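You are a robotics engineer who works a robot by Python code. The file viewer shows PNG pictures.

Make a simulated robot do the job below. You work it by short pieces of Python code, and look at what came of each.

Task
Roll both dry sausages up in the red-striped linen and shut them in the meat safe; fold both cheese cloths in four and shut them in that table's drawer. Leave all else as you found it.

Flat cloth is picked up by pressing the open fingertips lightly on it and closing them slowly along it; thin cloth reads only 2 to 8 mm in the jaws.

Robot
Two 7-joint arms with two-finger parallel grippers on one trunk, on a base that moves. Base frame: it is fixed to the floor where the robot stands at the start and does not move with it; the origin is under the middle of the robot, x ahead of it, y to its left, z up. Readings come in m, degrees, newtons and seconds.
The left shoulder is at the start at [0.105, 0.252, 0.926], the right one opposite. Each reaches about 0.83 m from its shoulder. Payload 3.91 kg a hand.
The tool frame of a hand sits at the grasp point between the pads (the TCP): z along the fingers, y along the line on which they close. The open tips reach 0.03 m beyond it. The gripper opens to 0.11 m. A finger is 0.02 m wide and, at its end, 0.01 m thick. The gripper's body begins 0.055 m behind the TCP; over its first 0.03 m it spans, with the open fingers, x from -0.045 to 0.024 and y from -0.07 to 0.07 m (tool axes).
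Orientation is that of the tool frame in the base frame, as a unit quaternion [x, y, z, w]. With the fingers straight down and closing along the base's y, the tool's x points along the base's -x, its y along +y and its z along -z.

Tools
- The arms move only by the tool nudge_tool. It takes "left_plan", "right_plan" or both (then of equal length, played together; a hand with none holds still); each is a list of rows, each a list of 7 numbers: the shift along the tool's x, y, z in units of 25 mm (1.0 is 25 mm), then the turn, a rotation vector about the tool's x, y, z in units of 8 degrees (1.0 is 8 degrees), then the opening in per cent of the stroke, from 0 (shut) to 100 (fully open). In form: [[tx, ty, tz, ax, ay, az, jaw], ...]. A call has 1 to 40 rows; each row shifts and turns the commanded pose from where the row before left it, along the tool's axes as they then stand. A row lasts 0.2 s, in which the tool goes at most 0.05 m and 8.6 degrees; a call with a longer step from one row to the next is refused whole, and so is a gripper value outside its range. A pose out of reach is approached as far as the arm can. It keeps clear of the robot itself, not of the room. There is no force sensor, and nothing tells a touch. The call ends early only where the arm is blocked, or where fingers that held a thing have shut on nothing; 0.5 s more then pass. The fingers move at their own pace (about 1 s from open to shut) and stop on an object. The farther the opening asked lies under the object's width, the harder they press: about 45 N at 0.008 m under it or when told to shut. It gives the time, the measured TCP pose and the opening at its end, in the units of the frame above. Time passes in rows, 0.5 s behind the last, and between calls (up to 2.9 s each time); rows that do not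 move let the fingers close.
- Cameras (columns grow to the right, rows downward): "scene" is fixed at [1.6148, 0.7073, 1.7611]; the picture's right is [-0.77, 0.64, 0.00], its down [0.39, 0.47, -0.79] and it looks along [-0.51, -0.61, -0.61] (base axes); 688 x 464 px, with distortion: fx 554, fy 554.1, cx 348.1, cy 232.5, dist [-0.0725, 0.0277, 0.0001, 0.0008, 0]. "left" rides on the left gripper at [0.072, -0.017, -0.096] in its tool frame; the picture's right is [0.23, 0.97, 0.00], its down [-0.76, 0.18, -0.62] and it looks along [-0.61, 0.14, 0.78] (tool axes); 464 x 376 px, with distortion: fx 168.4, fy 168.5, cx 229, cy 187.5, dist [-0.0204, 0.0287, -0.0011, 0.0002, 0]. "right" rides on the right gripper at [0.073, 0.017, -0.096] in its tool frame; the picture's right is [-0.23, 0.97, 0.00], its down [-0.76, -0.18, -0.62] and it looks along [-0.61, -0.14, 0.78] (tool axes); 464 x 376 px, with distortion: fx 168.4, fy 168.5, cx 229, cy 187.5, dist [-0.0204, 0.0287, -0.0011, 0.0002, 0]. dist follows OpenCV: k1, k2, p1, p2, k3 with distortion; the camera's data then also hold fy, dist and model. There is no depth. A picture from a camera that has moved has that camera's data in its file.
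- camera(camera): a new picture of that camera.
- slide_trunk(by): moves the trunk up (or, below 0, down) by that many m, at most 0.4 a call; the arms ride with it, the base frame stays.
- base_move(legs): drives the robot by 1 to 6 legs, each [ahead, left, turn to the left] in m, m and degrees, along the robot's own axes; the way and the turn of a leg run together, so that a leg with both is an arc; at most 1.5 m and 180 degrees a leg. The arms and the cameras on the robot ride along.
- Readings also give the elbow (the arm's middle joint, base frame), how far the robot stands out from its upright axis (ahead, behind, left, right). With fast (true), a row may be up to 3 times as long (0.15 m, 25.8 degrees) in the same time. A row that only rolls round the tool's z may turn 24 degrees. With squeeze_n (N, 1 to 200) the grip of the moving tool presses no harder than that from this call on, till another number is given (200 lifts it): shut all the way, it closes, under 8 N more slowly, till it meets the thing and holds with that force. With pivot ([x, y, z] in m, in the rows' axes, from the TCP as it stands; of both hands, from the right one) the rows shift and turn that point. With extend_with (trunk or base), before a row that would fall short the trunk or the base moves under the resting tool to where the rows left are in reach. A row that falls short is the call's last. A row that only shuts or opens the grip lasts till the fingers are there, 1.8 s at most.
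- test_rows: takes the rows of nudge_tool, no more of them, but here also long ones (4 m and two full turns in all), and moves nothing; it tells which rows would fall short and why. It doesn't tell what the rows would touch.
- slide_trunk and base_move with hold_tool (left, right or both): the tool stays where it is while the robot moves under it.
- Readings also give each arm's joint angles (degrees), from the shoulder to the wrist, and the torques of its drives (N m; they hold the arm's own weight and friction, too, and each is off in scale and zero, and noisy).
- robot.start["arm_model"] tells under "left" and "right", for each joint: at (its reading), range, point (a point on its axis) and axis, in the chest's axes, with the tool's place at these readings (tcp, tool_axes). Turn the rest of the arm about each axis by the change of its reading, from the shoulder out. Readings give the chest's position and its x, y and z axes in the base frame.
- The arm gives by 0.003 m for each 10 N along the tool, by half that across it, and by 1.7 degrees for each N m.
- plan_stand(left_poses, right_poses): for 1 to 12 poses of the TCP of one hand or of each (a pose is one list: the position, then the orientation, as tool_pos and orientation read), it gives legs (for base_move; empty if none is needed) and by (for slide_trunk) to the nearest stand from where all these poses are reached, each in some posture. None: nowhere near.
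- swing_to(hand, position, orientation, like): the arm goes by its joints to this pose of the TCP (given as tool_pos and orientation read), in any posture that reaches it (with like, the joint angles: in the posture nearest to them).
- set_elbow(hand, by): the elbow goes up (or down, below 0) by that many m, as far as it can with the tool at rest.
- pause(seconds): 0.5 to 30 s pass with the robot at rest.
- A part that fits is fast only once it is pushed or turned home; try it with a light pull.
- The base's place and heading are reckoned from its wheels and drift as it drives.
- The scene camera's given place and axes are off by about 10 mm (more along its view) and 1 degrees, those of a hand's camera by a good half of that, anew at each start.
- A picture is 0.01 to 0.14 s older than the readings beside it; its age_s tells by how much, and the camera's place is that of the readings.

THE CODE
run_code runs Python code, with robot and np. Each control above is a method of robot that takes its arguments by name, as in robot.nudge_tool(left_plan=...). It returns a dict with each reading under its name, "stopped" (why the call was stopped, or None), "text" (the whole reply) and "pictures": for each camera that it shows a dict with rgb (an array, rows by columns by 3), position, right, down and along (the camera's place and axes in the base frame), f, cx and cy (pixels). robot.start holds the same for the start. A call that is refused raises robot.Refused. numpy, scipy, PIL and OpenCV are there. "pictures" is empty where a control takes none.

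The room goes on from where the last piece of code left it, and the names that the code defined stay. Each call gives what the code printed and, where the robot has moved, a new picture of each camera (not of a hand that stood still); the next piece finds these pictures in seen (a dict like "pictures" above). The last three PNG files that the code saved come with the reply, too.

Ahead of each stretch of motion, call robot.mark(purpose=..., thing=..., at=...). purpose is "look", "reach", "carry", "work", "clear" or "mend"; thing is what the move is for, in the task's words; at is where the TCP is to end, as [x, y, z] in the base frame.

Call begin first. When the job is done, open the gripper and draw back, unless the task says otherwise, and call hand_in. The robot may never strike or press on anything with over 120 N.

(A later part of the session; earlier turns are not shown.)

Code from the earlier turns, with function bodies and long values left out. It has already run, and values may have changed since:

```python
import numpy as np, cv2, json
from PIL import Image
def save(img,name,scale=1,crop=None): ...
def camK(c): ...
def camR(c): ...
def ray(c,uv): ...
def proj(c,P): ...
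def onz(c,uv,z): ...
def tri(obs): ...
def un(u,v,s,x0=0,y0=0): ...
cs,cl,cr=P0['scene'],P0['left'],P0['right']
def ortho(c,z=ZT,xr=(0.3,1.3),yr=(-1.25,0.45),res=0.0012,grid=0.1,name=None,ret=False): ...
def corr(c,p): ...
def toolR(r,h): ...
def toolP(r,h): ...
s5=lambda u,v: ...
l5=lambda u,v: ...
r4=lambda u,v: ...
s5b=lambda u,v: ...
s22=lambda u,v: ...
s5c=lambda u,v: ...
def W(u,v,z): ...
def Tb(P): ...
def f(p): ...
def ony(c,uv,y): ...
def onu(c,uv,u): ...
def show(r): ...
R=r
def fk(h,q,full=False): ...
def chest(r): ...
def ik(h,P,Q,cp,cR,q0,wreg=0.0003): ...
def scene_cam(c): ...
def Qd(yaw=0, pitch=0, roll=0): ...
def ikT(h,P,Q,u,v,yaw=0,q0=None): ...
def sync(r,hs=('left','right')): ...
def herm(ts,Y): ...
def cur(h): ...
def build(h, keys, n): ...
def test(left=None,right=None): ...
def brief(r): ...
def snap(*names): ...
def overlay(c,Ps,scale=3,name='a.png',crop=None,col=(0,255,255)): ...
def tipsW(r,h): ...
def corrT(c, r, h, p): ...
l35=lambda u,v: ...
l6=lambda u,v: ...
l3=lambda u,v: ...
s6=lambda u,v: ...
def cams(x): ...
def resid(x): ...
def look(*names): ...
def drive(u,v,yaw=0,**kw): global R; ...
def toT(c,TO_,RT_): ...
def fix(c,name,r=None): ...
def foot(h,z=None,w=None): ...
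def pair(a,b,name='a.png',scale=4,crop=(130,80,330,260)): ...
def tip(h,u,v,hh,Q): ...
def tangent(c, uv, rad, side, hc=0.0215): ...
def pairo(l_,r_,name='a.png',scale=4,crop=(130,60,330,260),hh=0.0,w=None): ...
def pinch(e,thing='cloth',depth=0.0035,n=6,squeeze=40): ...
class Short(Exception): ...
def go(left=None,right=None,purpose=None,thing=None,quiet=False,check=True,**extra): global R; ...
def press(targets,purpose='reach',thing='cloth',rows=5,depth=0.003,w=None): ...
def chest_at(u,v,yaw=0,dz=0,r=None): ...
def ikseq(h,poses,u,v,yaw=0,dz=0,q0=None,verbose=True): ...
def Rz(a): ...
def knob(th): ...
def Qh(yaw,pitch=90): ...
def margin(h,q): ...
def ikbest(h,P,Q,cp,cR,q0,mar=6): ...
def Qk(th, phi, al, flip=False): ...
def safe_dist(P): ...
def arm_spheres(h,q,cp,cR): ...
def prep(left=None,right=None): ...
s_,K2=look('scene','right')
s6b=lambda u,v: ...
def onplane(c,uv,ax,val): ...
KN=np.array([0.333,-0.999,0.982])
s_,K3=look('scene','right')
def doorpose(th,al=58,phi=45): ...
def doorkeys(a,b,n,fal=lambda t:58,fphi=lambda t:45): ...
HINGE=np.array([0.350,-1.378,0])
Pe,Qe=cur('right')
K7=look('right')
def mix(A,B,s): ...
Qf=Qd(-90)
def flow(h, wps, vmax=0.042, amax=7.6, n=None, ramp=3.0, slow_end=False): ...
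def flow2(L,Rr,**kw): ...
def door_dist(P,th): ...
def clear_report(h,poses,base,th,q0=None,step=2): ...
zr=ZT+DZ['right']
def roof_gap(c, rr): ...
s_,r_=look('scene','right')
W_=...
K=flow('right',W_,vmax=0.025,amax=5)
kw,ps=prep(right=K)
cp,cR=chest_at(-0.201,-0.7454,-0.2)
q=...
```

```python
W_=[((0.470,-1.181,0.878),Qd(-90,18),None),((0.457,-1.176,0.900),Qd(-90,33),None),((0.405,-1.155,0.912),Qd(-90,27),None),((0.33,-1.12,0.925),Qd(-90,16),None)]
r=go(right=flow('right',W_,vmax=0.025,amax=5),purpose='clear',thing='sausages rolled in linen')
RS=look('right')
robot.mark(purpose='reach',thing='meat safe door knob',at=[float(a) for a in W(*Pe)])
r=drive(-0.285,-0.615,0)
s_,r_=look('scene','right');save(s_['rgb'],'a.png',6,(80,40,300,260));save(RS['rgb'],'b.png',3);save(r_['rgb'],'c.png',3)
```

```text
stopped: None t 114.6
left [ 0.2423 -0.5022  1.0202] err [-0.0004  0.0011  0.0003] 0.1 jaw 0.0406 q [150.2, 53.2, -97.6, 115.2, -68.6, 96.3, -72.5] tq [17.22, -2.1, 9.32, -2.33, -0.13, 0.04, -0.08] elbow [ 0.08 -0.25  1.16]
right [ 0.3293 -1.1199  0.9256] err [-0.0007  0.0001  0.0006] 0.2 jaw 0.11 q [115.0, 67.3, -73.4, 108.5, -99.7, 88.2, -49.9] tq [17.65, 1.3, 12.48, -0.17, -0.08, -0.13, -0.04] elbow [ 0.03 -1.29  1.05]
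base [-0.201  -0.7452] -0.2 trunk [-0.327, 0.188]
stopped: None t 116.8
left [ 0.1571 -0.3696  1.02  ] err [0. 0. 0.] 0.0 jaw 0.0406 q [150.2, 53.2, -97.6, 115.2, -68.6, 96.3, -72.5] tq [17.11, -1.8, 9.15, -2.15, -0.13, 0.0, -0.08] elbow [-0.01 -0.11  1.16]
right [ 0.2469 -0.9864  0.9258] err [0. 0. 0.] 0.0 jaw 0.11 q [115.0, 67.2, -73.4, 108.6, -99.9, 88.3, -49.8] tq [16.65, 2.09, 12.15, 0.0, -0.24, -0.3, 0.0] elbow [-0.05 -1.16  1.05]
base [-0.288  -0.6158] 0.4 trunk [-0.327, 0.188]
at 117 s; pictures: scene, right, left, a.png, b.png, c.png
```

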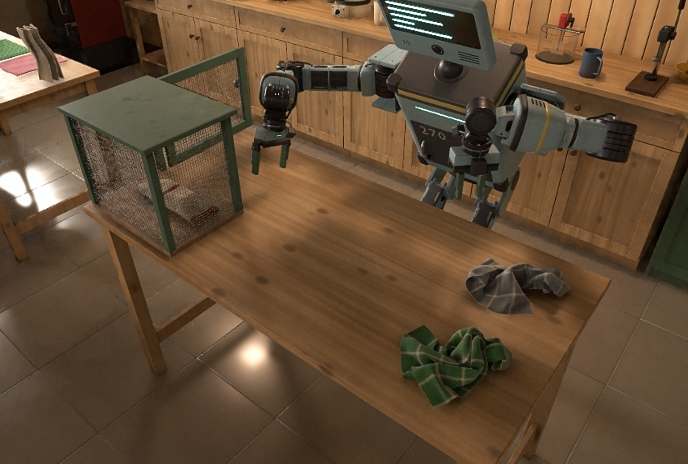

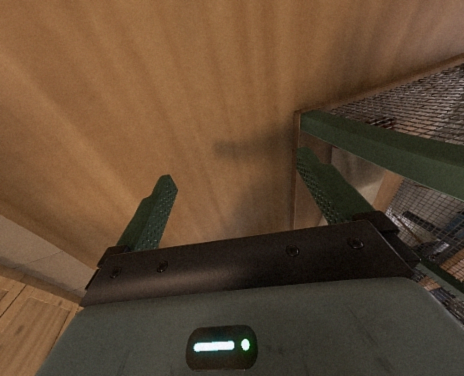

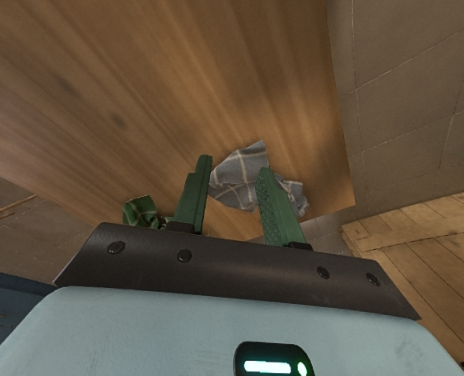

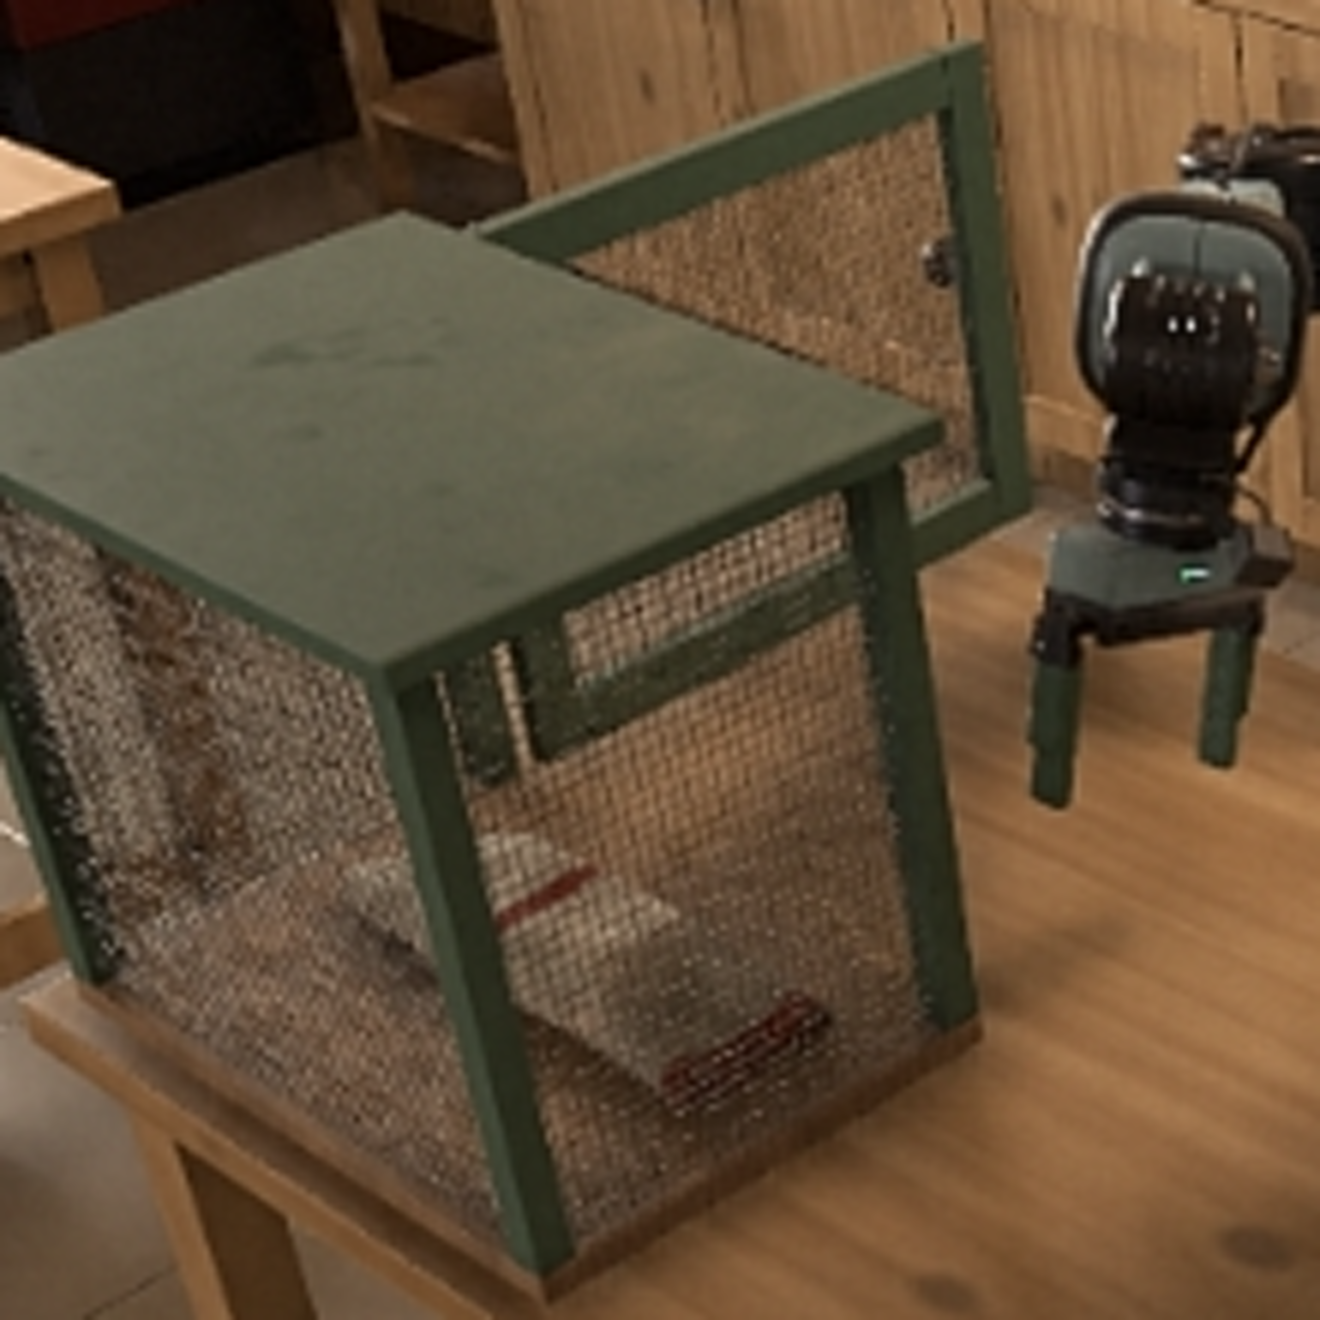

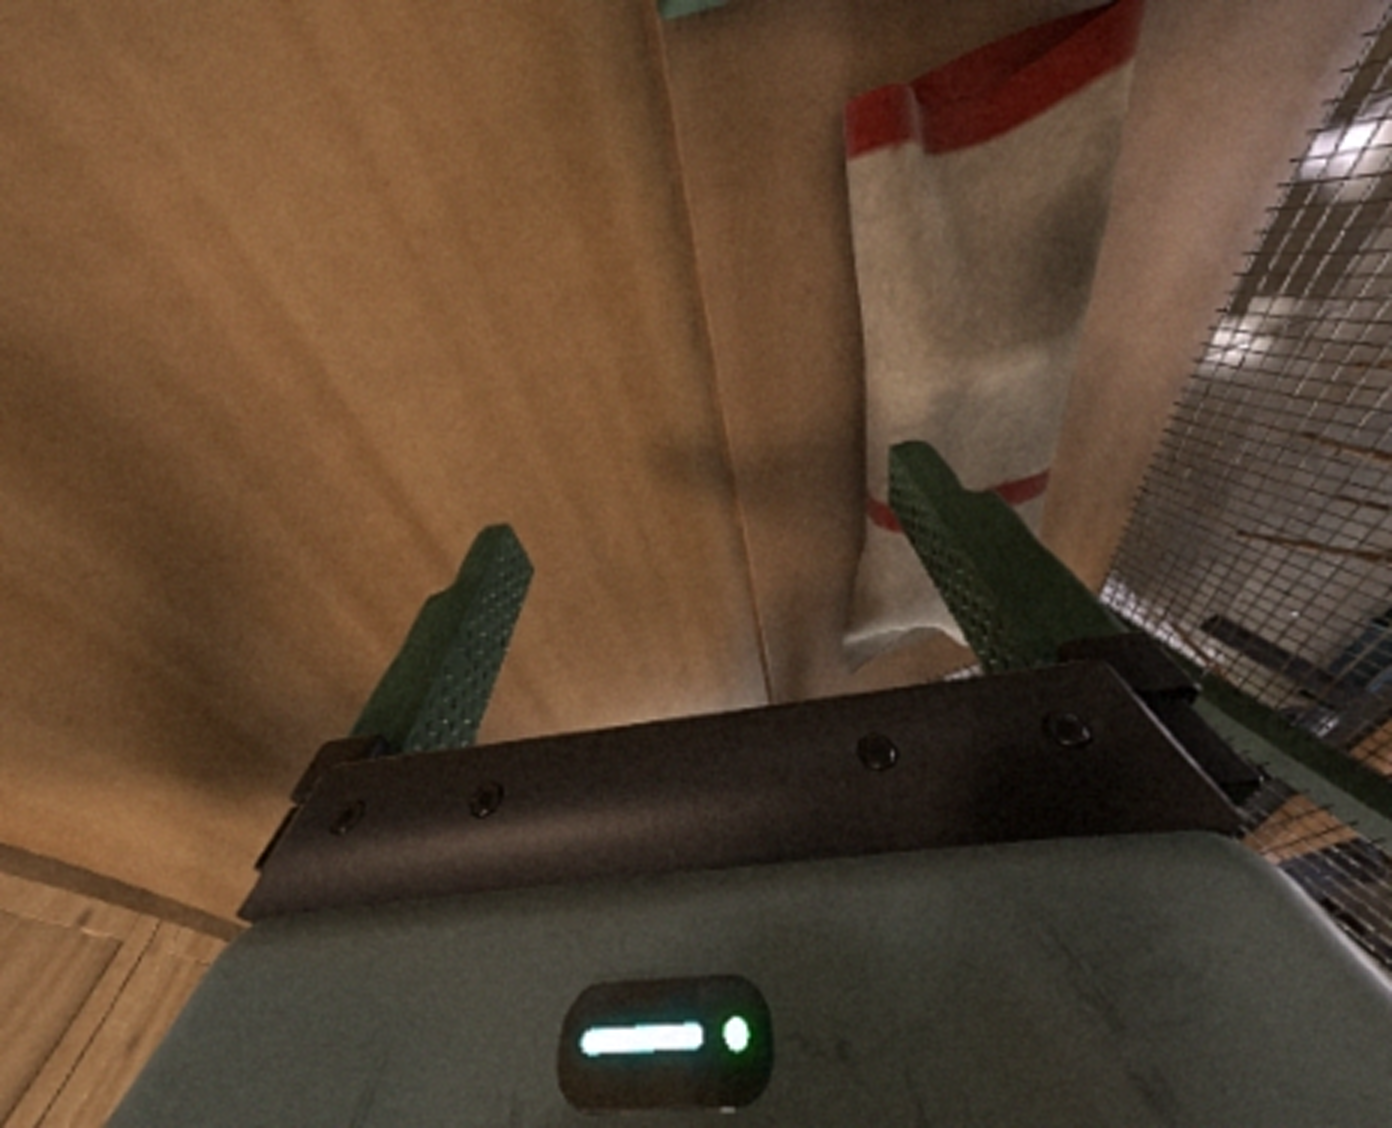

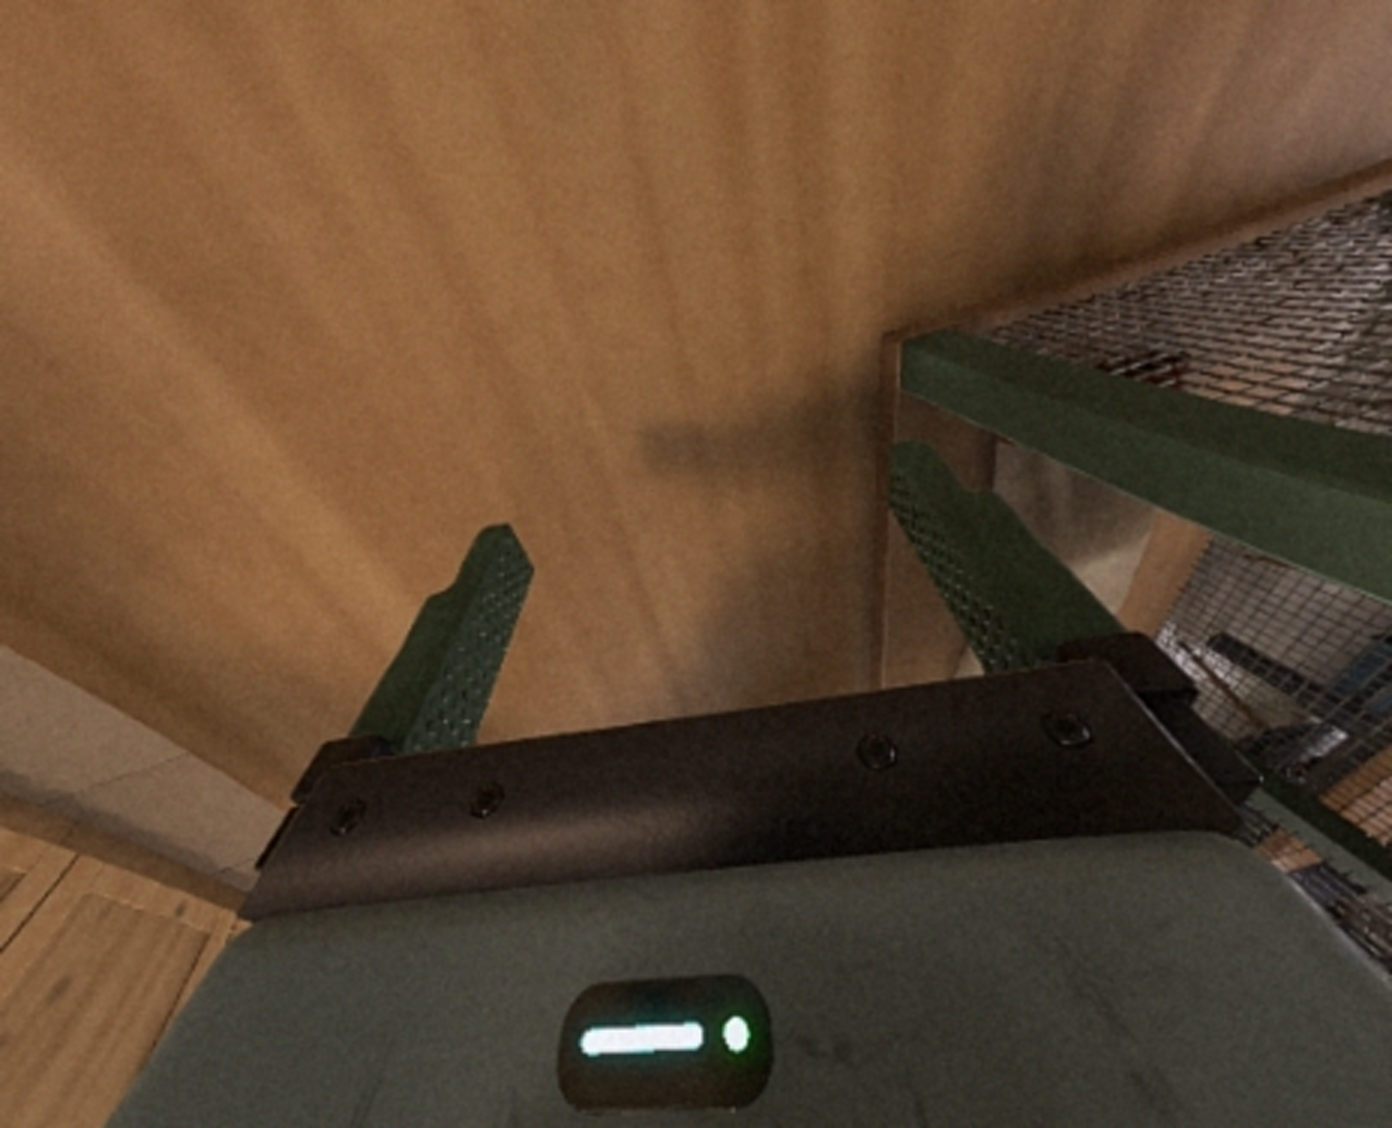

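```python
print(onz(r_,l3(882,335),zr))
for ph in (34,38,42):
    Pg,Qg=doorpose(93,70,ph)
    K=flow('right',[((0.08,-1.08,0.975),Qd(-90,5),0.09),((-0.07,-1.23,1.005),mix(Qg,Qf,.6),0.07),((-0.122,-1.39,1.035),mix(Qg,Qf,.08),0.055),(Pg+np.array([-0.036,-0.003,0.04]),Qg,0.055),(Pg,Qg,0.055)],ramp=4)
    t=test(right=K)
    if 'every row is in reach' in t['text']: break
print(ph)
K=flow('right',[((0.08,-1.08,0.975),Qd(-90,5),0.09),((-0.07,-1.23,1.005),mix(Qg,Qf,.6),0.07),((-0.122,-1.39,1.035),mix(Qg,Qf,.08),0.055),(Pg+np.array([-0.036,-0.003,0.04]),Qg,0.055)],ramp=4)
kw,ps=prep(right=K);clear_report('right',ps['right'],(-0.288,-0.6158,0.4),93,step=1)
```

```text
[ 0.3738 -0.9868  0.805 ]
every row is in reach
34
[(0.0, 0.151, 0), (0.0, 0.146, 0), (0.0, 0.141, 0), (0.0, 0.143, 0), (0.0, 0.152, 0), (0.0, 0.17, 0), (0.0, 0.166, 2), (0.0, 0.163, 2), (0.0, 0.152, 3), (0.0, 0.143, 4), (0.0, 0.115, 4), (0.0, 0.081, 7), (0.0, 0.046, 7), (0.0, 0.023, 7), (0.0, 0.028, 7), (0.0, 0.027, 12), (0.0, 0.009, 12), (0.0, 0.007, 12), (0.0, 0.011, 12)]
at 117 s; pictures: scene
```

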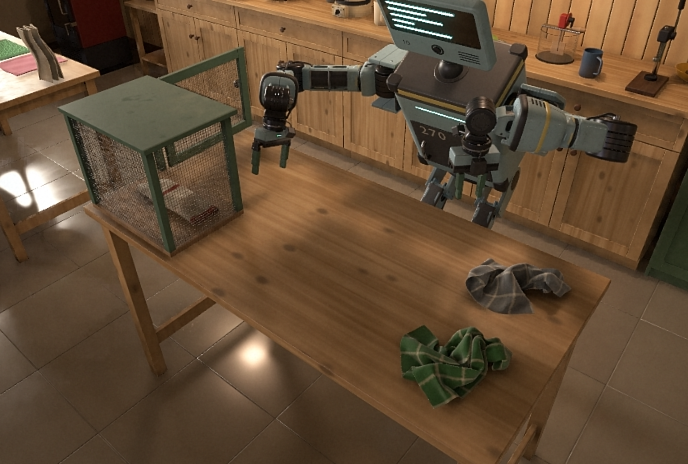

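```python
K=flow('right',[((0.08,-1.08,0.975),Qd(-90,5),0.09),((-0.075,-1.23,1.005),mix(Qg,Qf,.6),0.07),((-0.128,-1.395,1.035),mix(Qg,Qf,.08),0.055),(Pg+np.array([-0.04,-0.012,0.04]),Qg,0.055)],ramp=4)
r=go(right=K,purpose='reach',thing='meat safe door knob')
KNo=tri([(K7,(229.3,181.3))]*1+[(K2,l3(741,446))])[0] if False else knob(93)
K8=look('right');overlay(K8,[knob(93)],5,'a.png',(120,80,350,250));overlay(K7,[knob(93)],5,'b.png',(120,80,350,250))
```

```text
stopped: None t 122.5
left [ 0.157  -0.3692  1.0199] err [-0.0001  0.0004 -0.0001] 0.2 jaw 0.0406 q [150.3, 53.2, -97.6, 115.2, -68.5, 96.4, -72.5] tq [17.47, -1.93, 9.48, -2.47, -0.09, -0.02, -0.09] elbow [-0.01 -0.11  1.16]
right [-0.0757 -1.4309  1.0306] err [ 0.0005  0.0022 -0.0016] 1.5 jaw 0.055 q [60.9, 100.5, -19.3, 17.1, -58.2, 112.7, -165.5] tq [1.37, 19.04, 4.39, 1.15, 0.96, 0.13, -0.02] elbow [-0.21 -1.2   1.12]
base [-0.2881 -0.6157] 0.4 trunk [-0.327, 0.188]
at 122 s; pictures: scene, right, a.png, b.png
```

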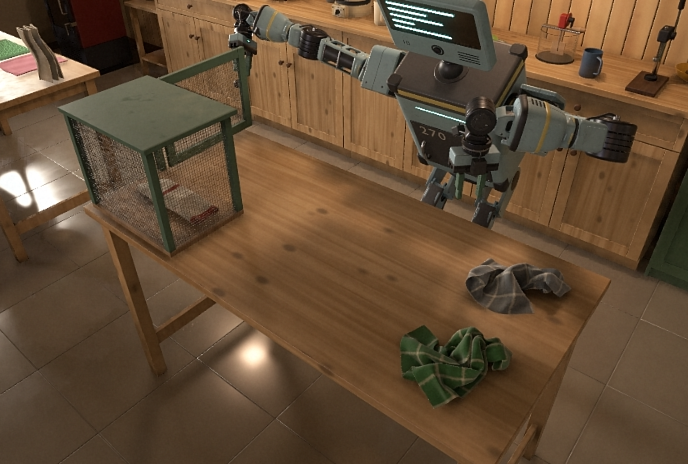

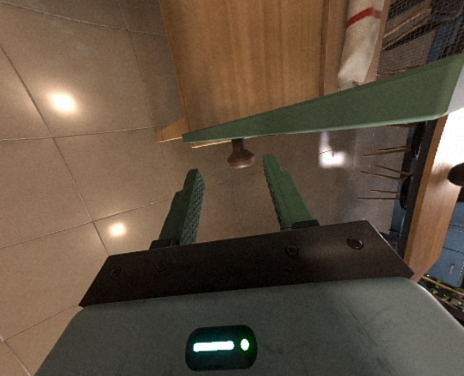

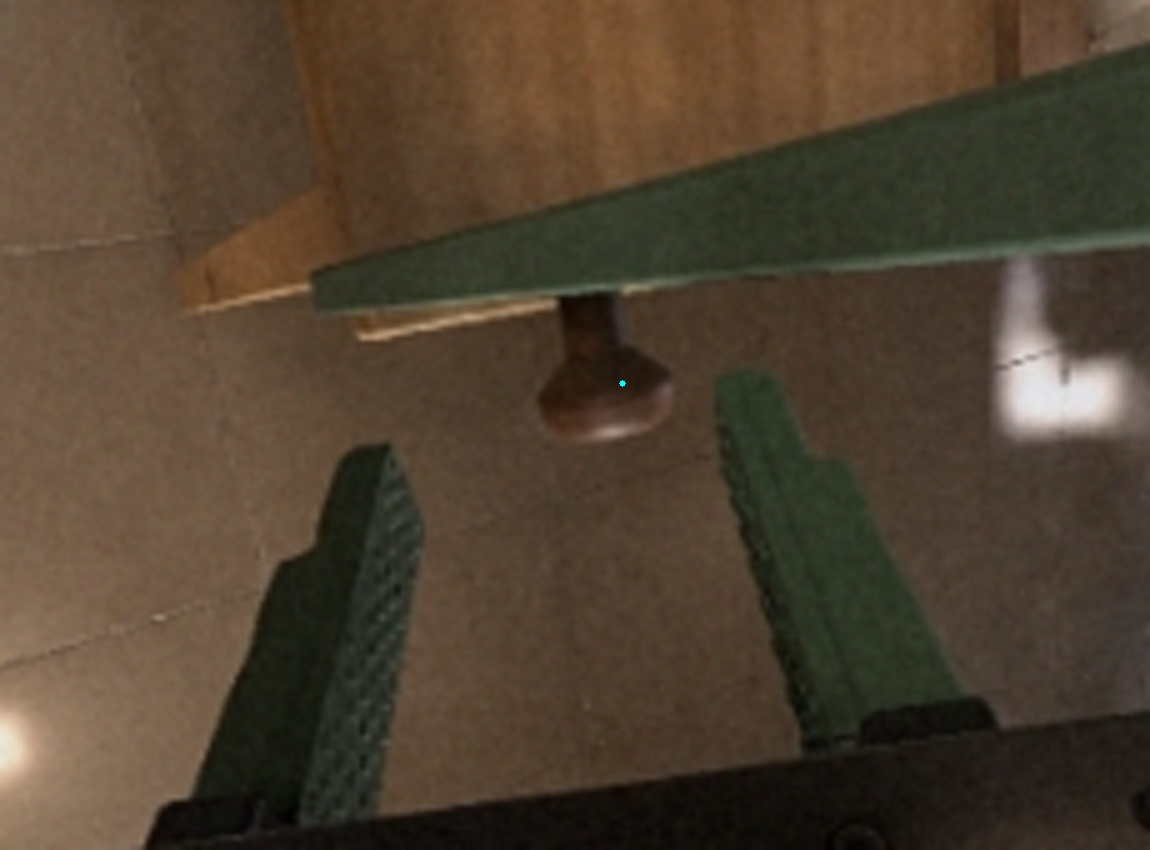

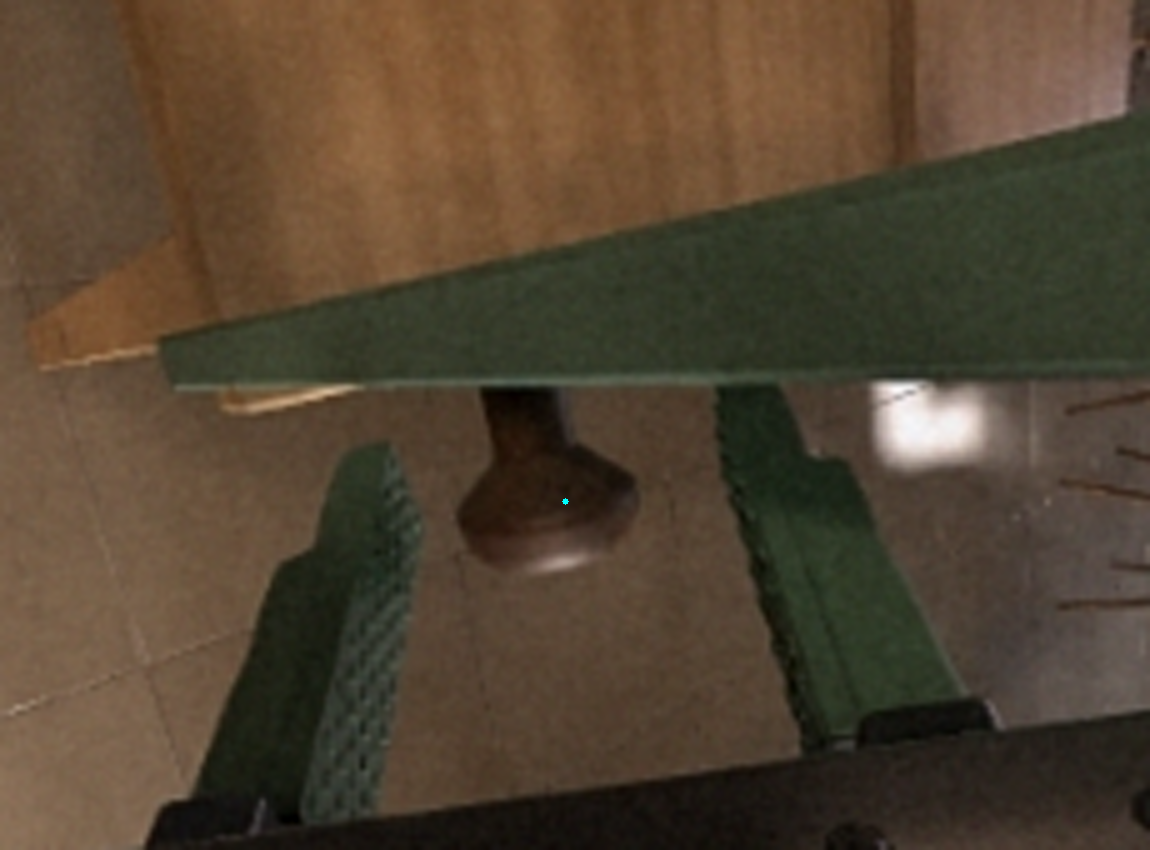

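```python
sh_=np.array([-0.0025,-0.002,0]);HINGE=HINGE+sh_;KN=KN+sh_
Pg,Qg=doorpose(93,70,34)
def arckeys(a,b,n,off=0,al=70,ph=34): return [(k[0]+off,)+k[1:] for k in doorkeys(a,b,n,lambda t:al,lambda t:ph)]
t=test(right=[(5,Pg,Qg,None)]+arckeys(93,0,30,5))
```

```text
every row is in reach
at 122 s; pictures: scene
```

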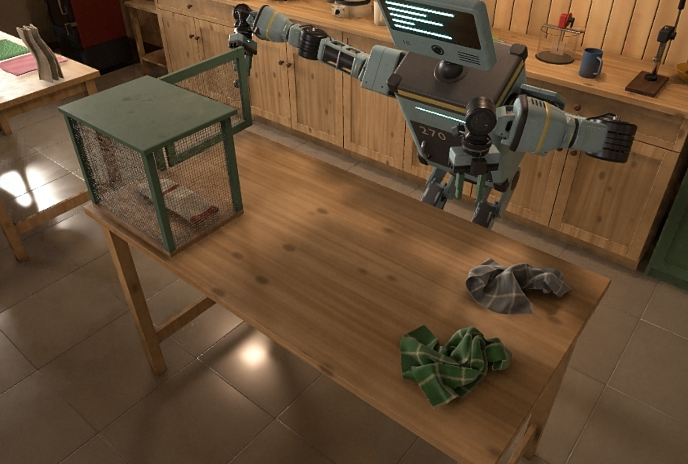

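```python
r=go(right=[(5,Pg,Qg,None)],purpose='reach',thing='meat safe door knob',quiet=True)
K9=look('right')
r=go(right=[(1,None,None,0.0)],squeeze_n=18,purpose='work',thing='meat safe door')
K10=look('right');pair(K9,K10)
```

```text
stopped: None t 126.0
left [ 0.1567 -0.3696  1.0202] err [-0.0004 -0.      0.0002] 0.0 jaw 0.0406 q [150.1, 53.2, -97.7, 115.2, -68.6, 96.3, -72.5] tq [17.16, -2.28, 9.34, -2.01, -0.11, 0.0, -0.09] elbow [-0.01 -0.11  1.16]
right [-0.0396 -1.4228  0.9912] err [-0.0009  0.0003 -0.001 ] 0.2 jaw 0.0308 q [85.3, 99.6, -48.3, 29.6, -52.8, 104.5, -159.1] tq [2.62, 13.16, 8.24, 1.16, 2.11, -0.19, 0.05] elbow [-0.22 -1.2   1.1 ]
base [-0.2881 -0.6157] 0.4 trunk [-0.327, 0.188]
at 126 s; pictures: scene, right, a.png
```

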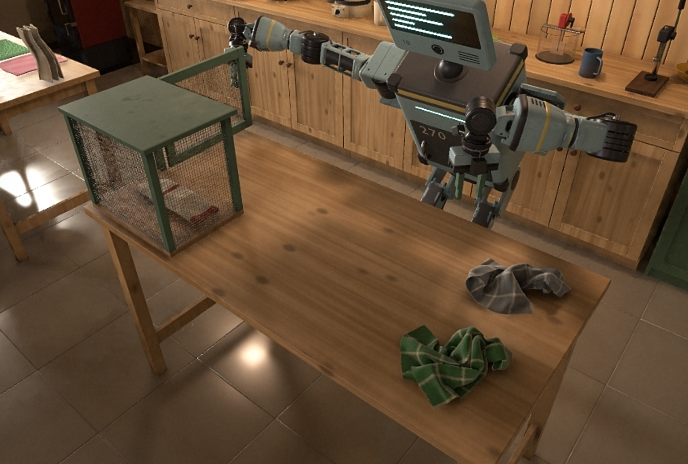

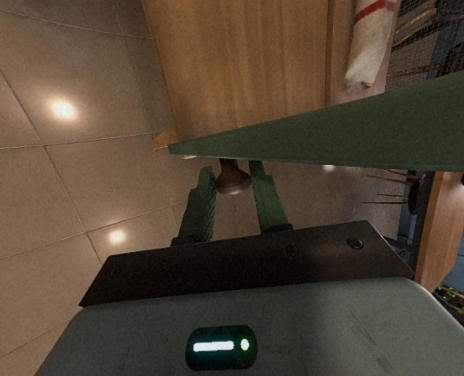

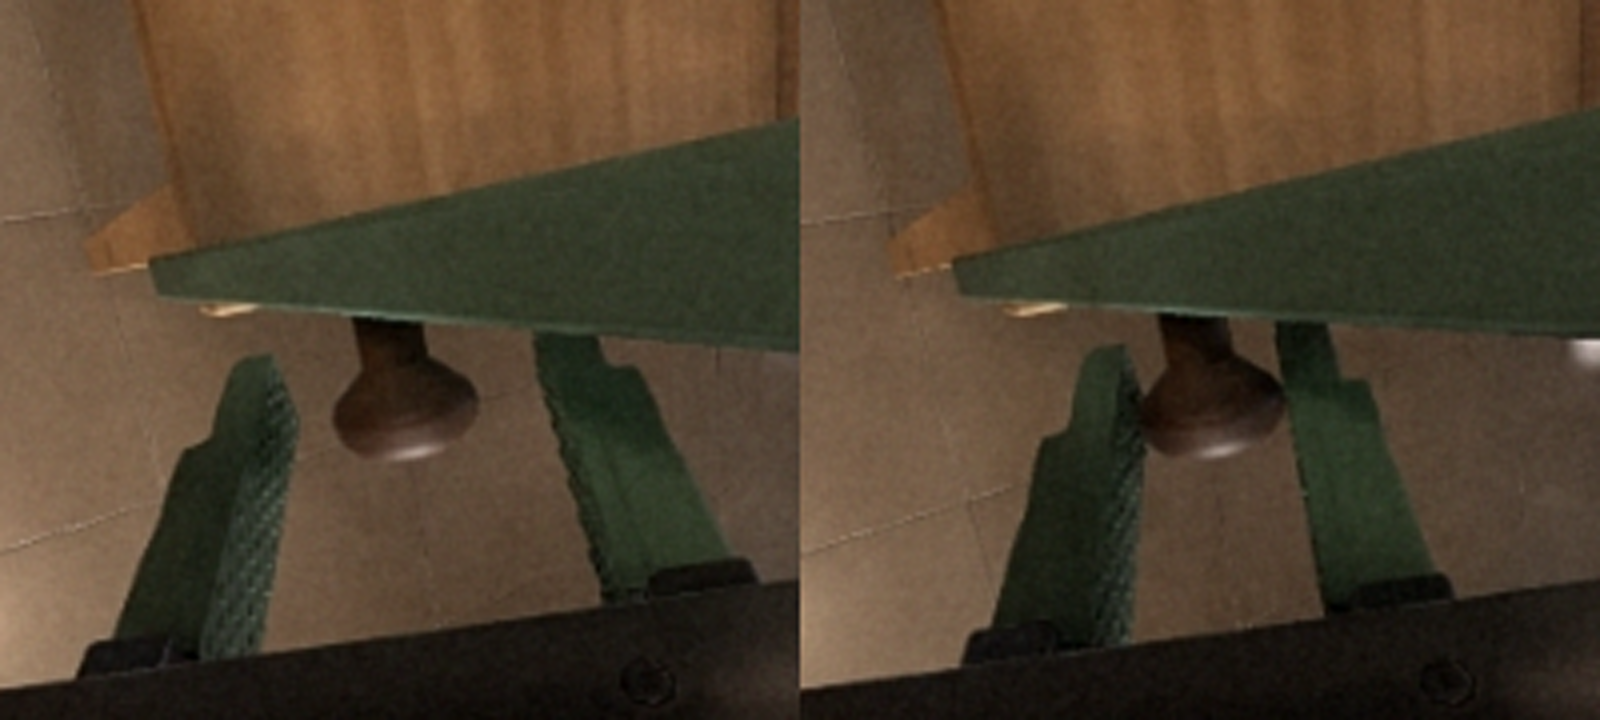

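```python
r=go(right=arckeys(93,1.5,32),purpose='work',thing='meat safe door')
K11=look('right');pair(K3,K11,scale=3,crop=(110,0,380,260))
```

```text
stopped: None t 133.0
left [ 0.1566 -0.3698  1.0202] err [-0.0005 -0.0002  0.0002] 0.0 jaw 0.0406 q [150.1, 53.2, -97.7, 115.3, -68.7, 96.3, -72.5] tq [17.3, -1.76, 9.58, -2.31, -0.11, 0.04, -0.11] elbow [-0.01 -0.11  1.16]
right [ 0.3163 -0.9934  0.9944] err [ 0.0017 -0.0006  0.0022] 0.5 jaw 0.0308 q [-17.3, 138.8, 45.3, 98.5, -101.4, 80.4, 43.3] tq [15.93, 6.5, 11.06, -0.42, 1.87, -1.28, -0.07] elbow [ 0.01 -1.07  1.22]
base [-0.2881 -0.6157] 0.4 trunk [-0.327, 0.188]
at 133 s; pictures: scene, right, a.png
```

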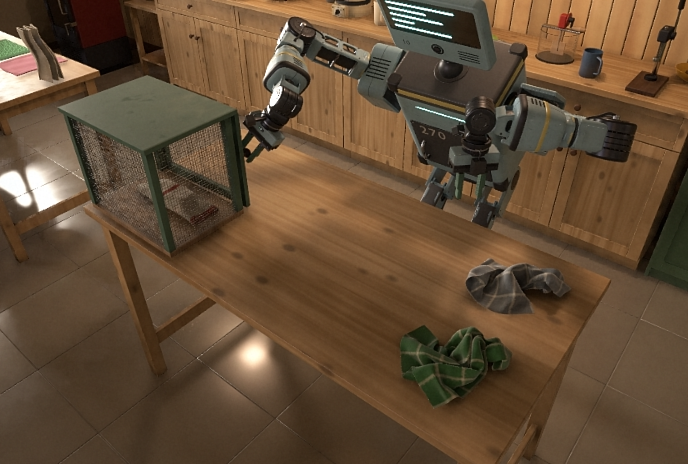

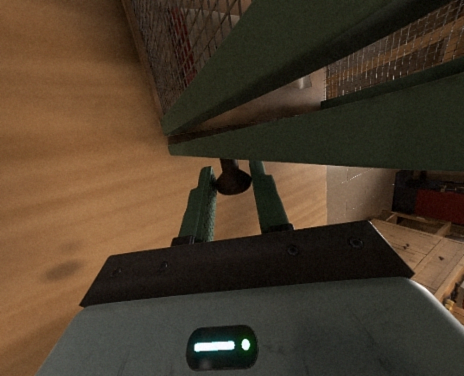

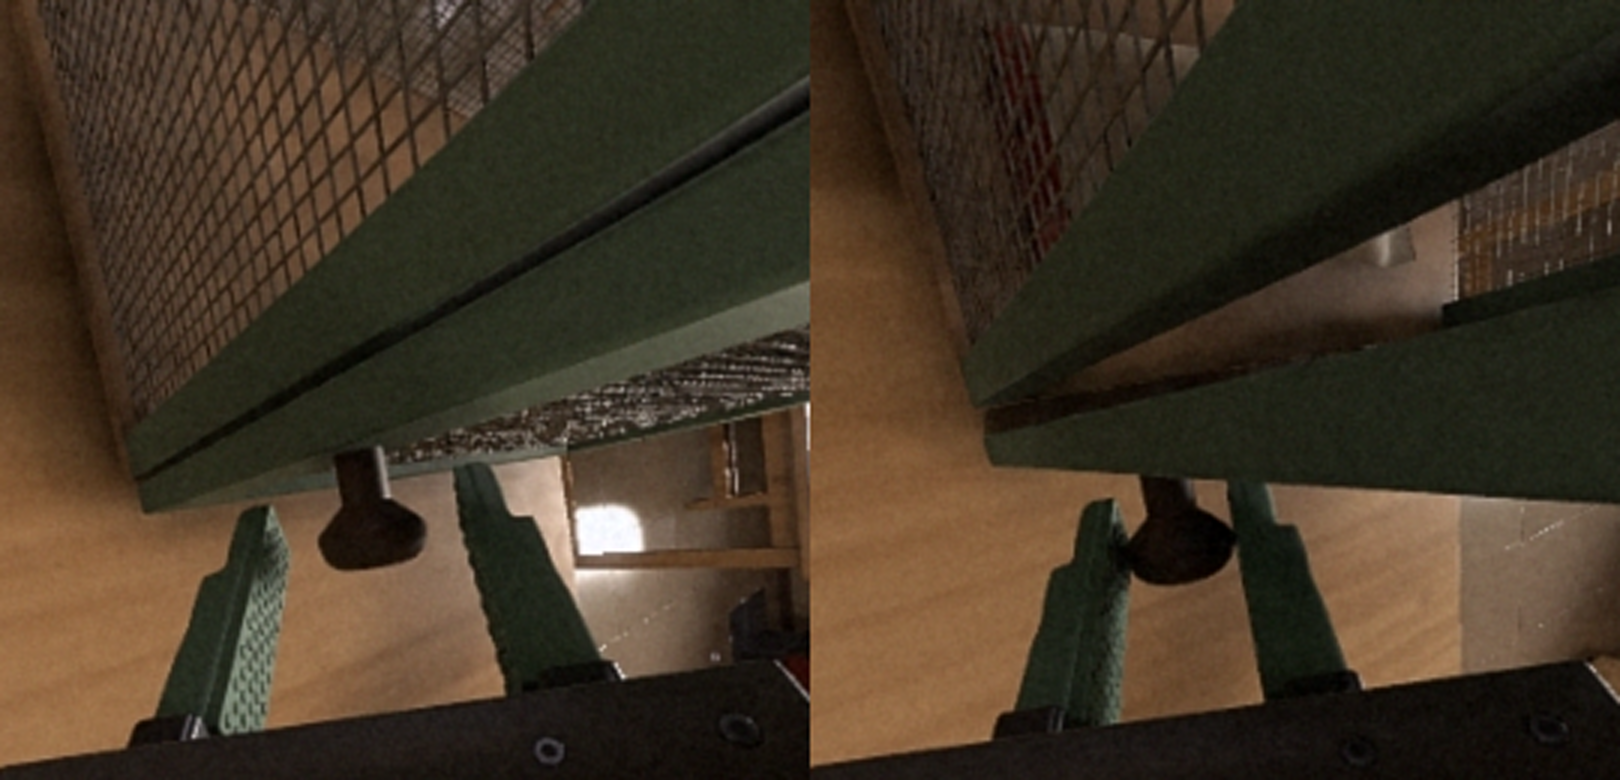

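```python
P_,Q_=doorpose(-0.8,70,34)
r=go(right=[(4,P_+np.array([0,0,0.002]),Q_,None)],purpose='work',thing='meat safe door')
K12=look('right');pair(K3,K12,scale=3,crop=(110,0,380,260))
```

```text
stopped: None t 133.9
left [ 0.1559 -0.37    1.0208] err [-0.0012 -0.0004  0.0008] 0.0 jaw 0.0406 q [150.2, 53.2, -97.6, 115.2, -68.6, 96.4, -72.5] tq [17.39, -2.46, 9.38, -2.36, -0.11, -0.02, -0.09] elbow [-0.01 -0.11  1.16]
right [ 0.3278 -0.9926  0.9946] err [-0.0023 -0.0008  0.0004] 0.5 jaw 0.0308 q [-21.1, 139.5, 49.5, 94.3, -102.1, 83.2, 42.6] tq [20.55, 6.64, 12.56, -4.38, -0.77, -2.09, 0.01] elbow [ 0.02 -1.07  1.21]
base [-0.2882 -0.6157] 0.4 trunk [-0.327, 0.188]
at 134 s; pictures: scene, right, a.png
```

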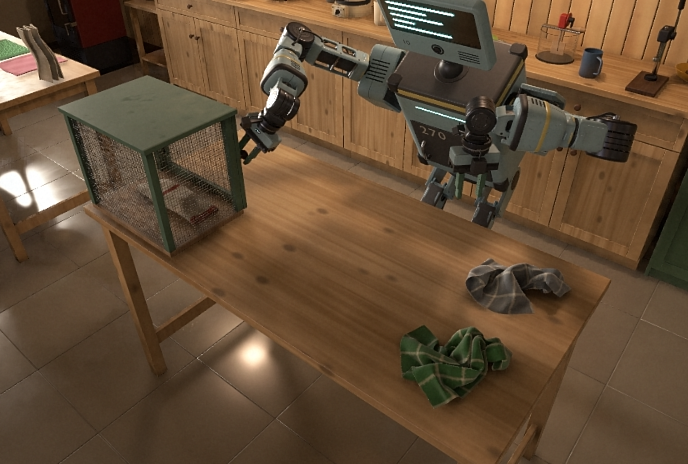

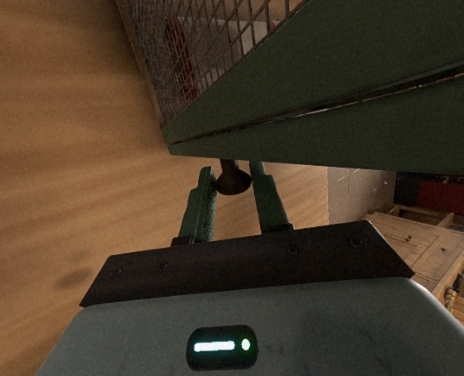

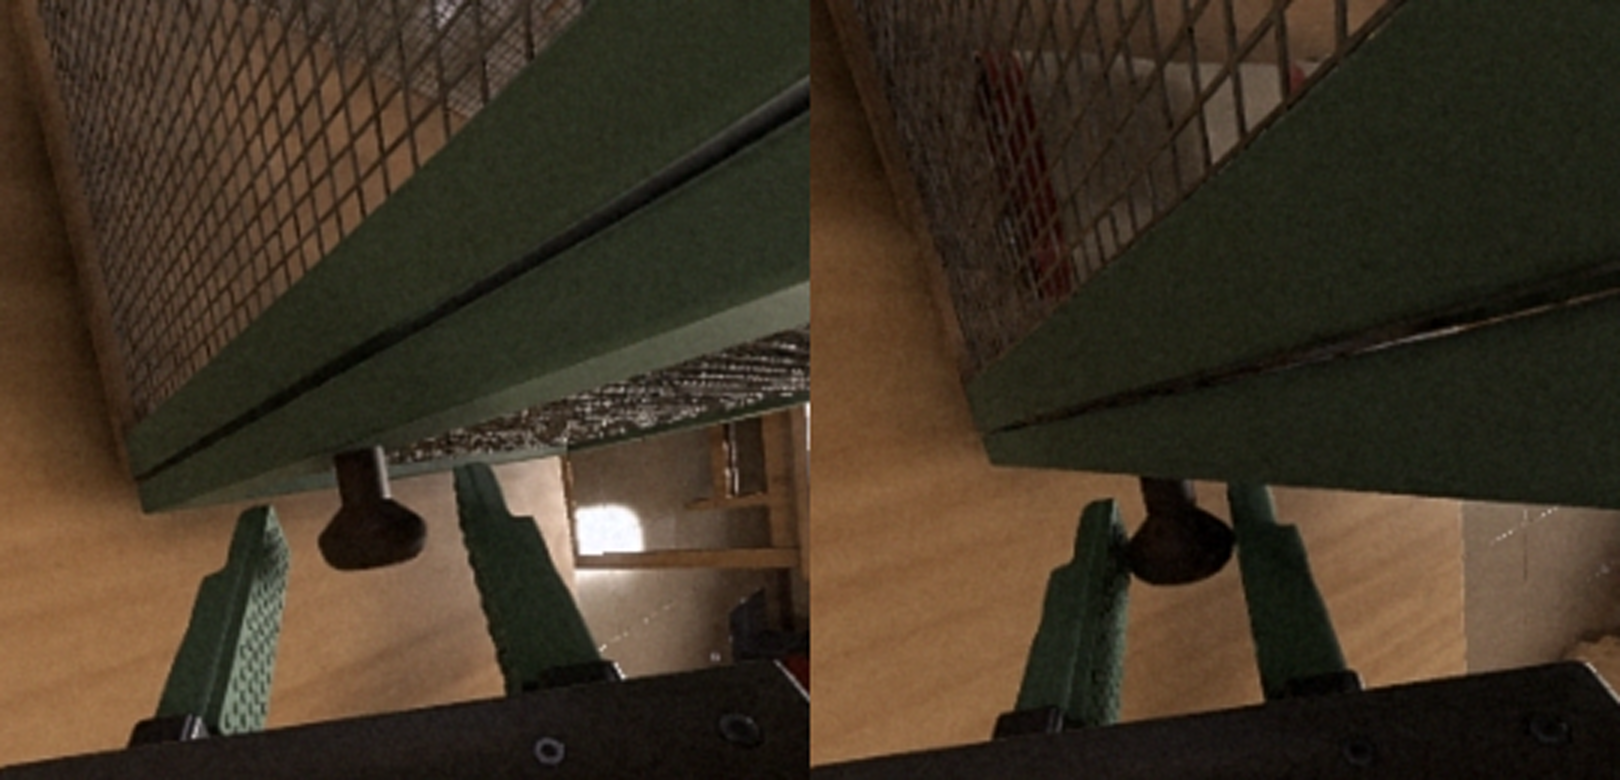

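```python
r=go(right=[(1,None,None,0.055)],purpose='clear',thing='meat safe door',quiet=True)
P_,Q_=cur('right')
r=go(right=flow('right',[(P_-Q_[:,2]*0.05+np.array([-0.004,0,0]),None,None),((0.25,-0.88,1.06),mix(Q_,Qd(-90),0.4),0.04)]),purpose='clear',thing='meat safe door')
s_,l_,r_=look('scene','left','right')
def enh(img,crop,scale,gamma=0.75):
    x0,y0,x1,y1=crop;a=img[y0:y1,x0:x1].astype(np.float32)/255
    a=cv2.resize(a,None,fx=scale,fy=scale,interpolation=cv2.INTER_LANCZOS4);lo,hi=np.percentile(a,0.3),np.percentile(a,99.8)
    return (np.clip((a-lo)/(hi-lo),0,1)**gamma*255).astype(np.uint8)
def avg(name,n=6):
    cs_=[look(name) for i in range(n)];c=dict(cs_[0]);c['rgb']=np.mean([k['rgb'].astype(np.float32) for k in cs_],0).round().astype(np.uint8);return c
sa=avg('scene')
Image.fromarray(enh(sa['rgb'],(455,245,585,325),11)).save('a.png')
Image.fromarray(enh(cl['rgb'],(150,160,260,235),12)).save('b.png')
save(np.hstack([cs['rgb'][60:290,40:300],sa['rgb'][60:290,40:300]]),'c.png',3)
```

```text
stopped: None t 137.1
left [ 0.1569 -0.3691  1.0201] err [-0.0003  0.0006  0.0001] 0.2 jaw 0.0406 q [150.3, 53.2, -97.6, 115.2, -68.5, 96.4, -72.5] tq [17.11, -2.29, 9.09, -2.18, -0.13, -0.04, -0.12] elbow [-0.01 -0.11  1.16]
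right [ 0.2501 -0.8793  1.0599] err [ 0.0001  0.0007 -0.0001] 0.2 jaw 0.0408 q [-13.1, 138.8, 61.5, 105.9, -82.7, 88.0, 15.7] tq [18.27, 3.95, 10.16, -5.55, -0.55, 0.09, -0.03] elbow [-0.01 -1.07  1.24]
base [-0.2881 -0.6157] 0.4 trunk [-0.327, 0.188]
at 137 s; pictures: scene, right, a.png, b.png, c.png
```

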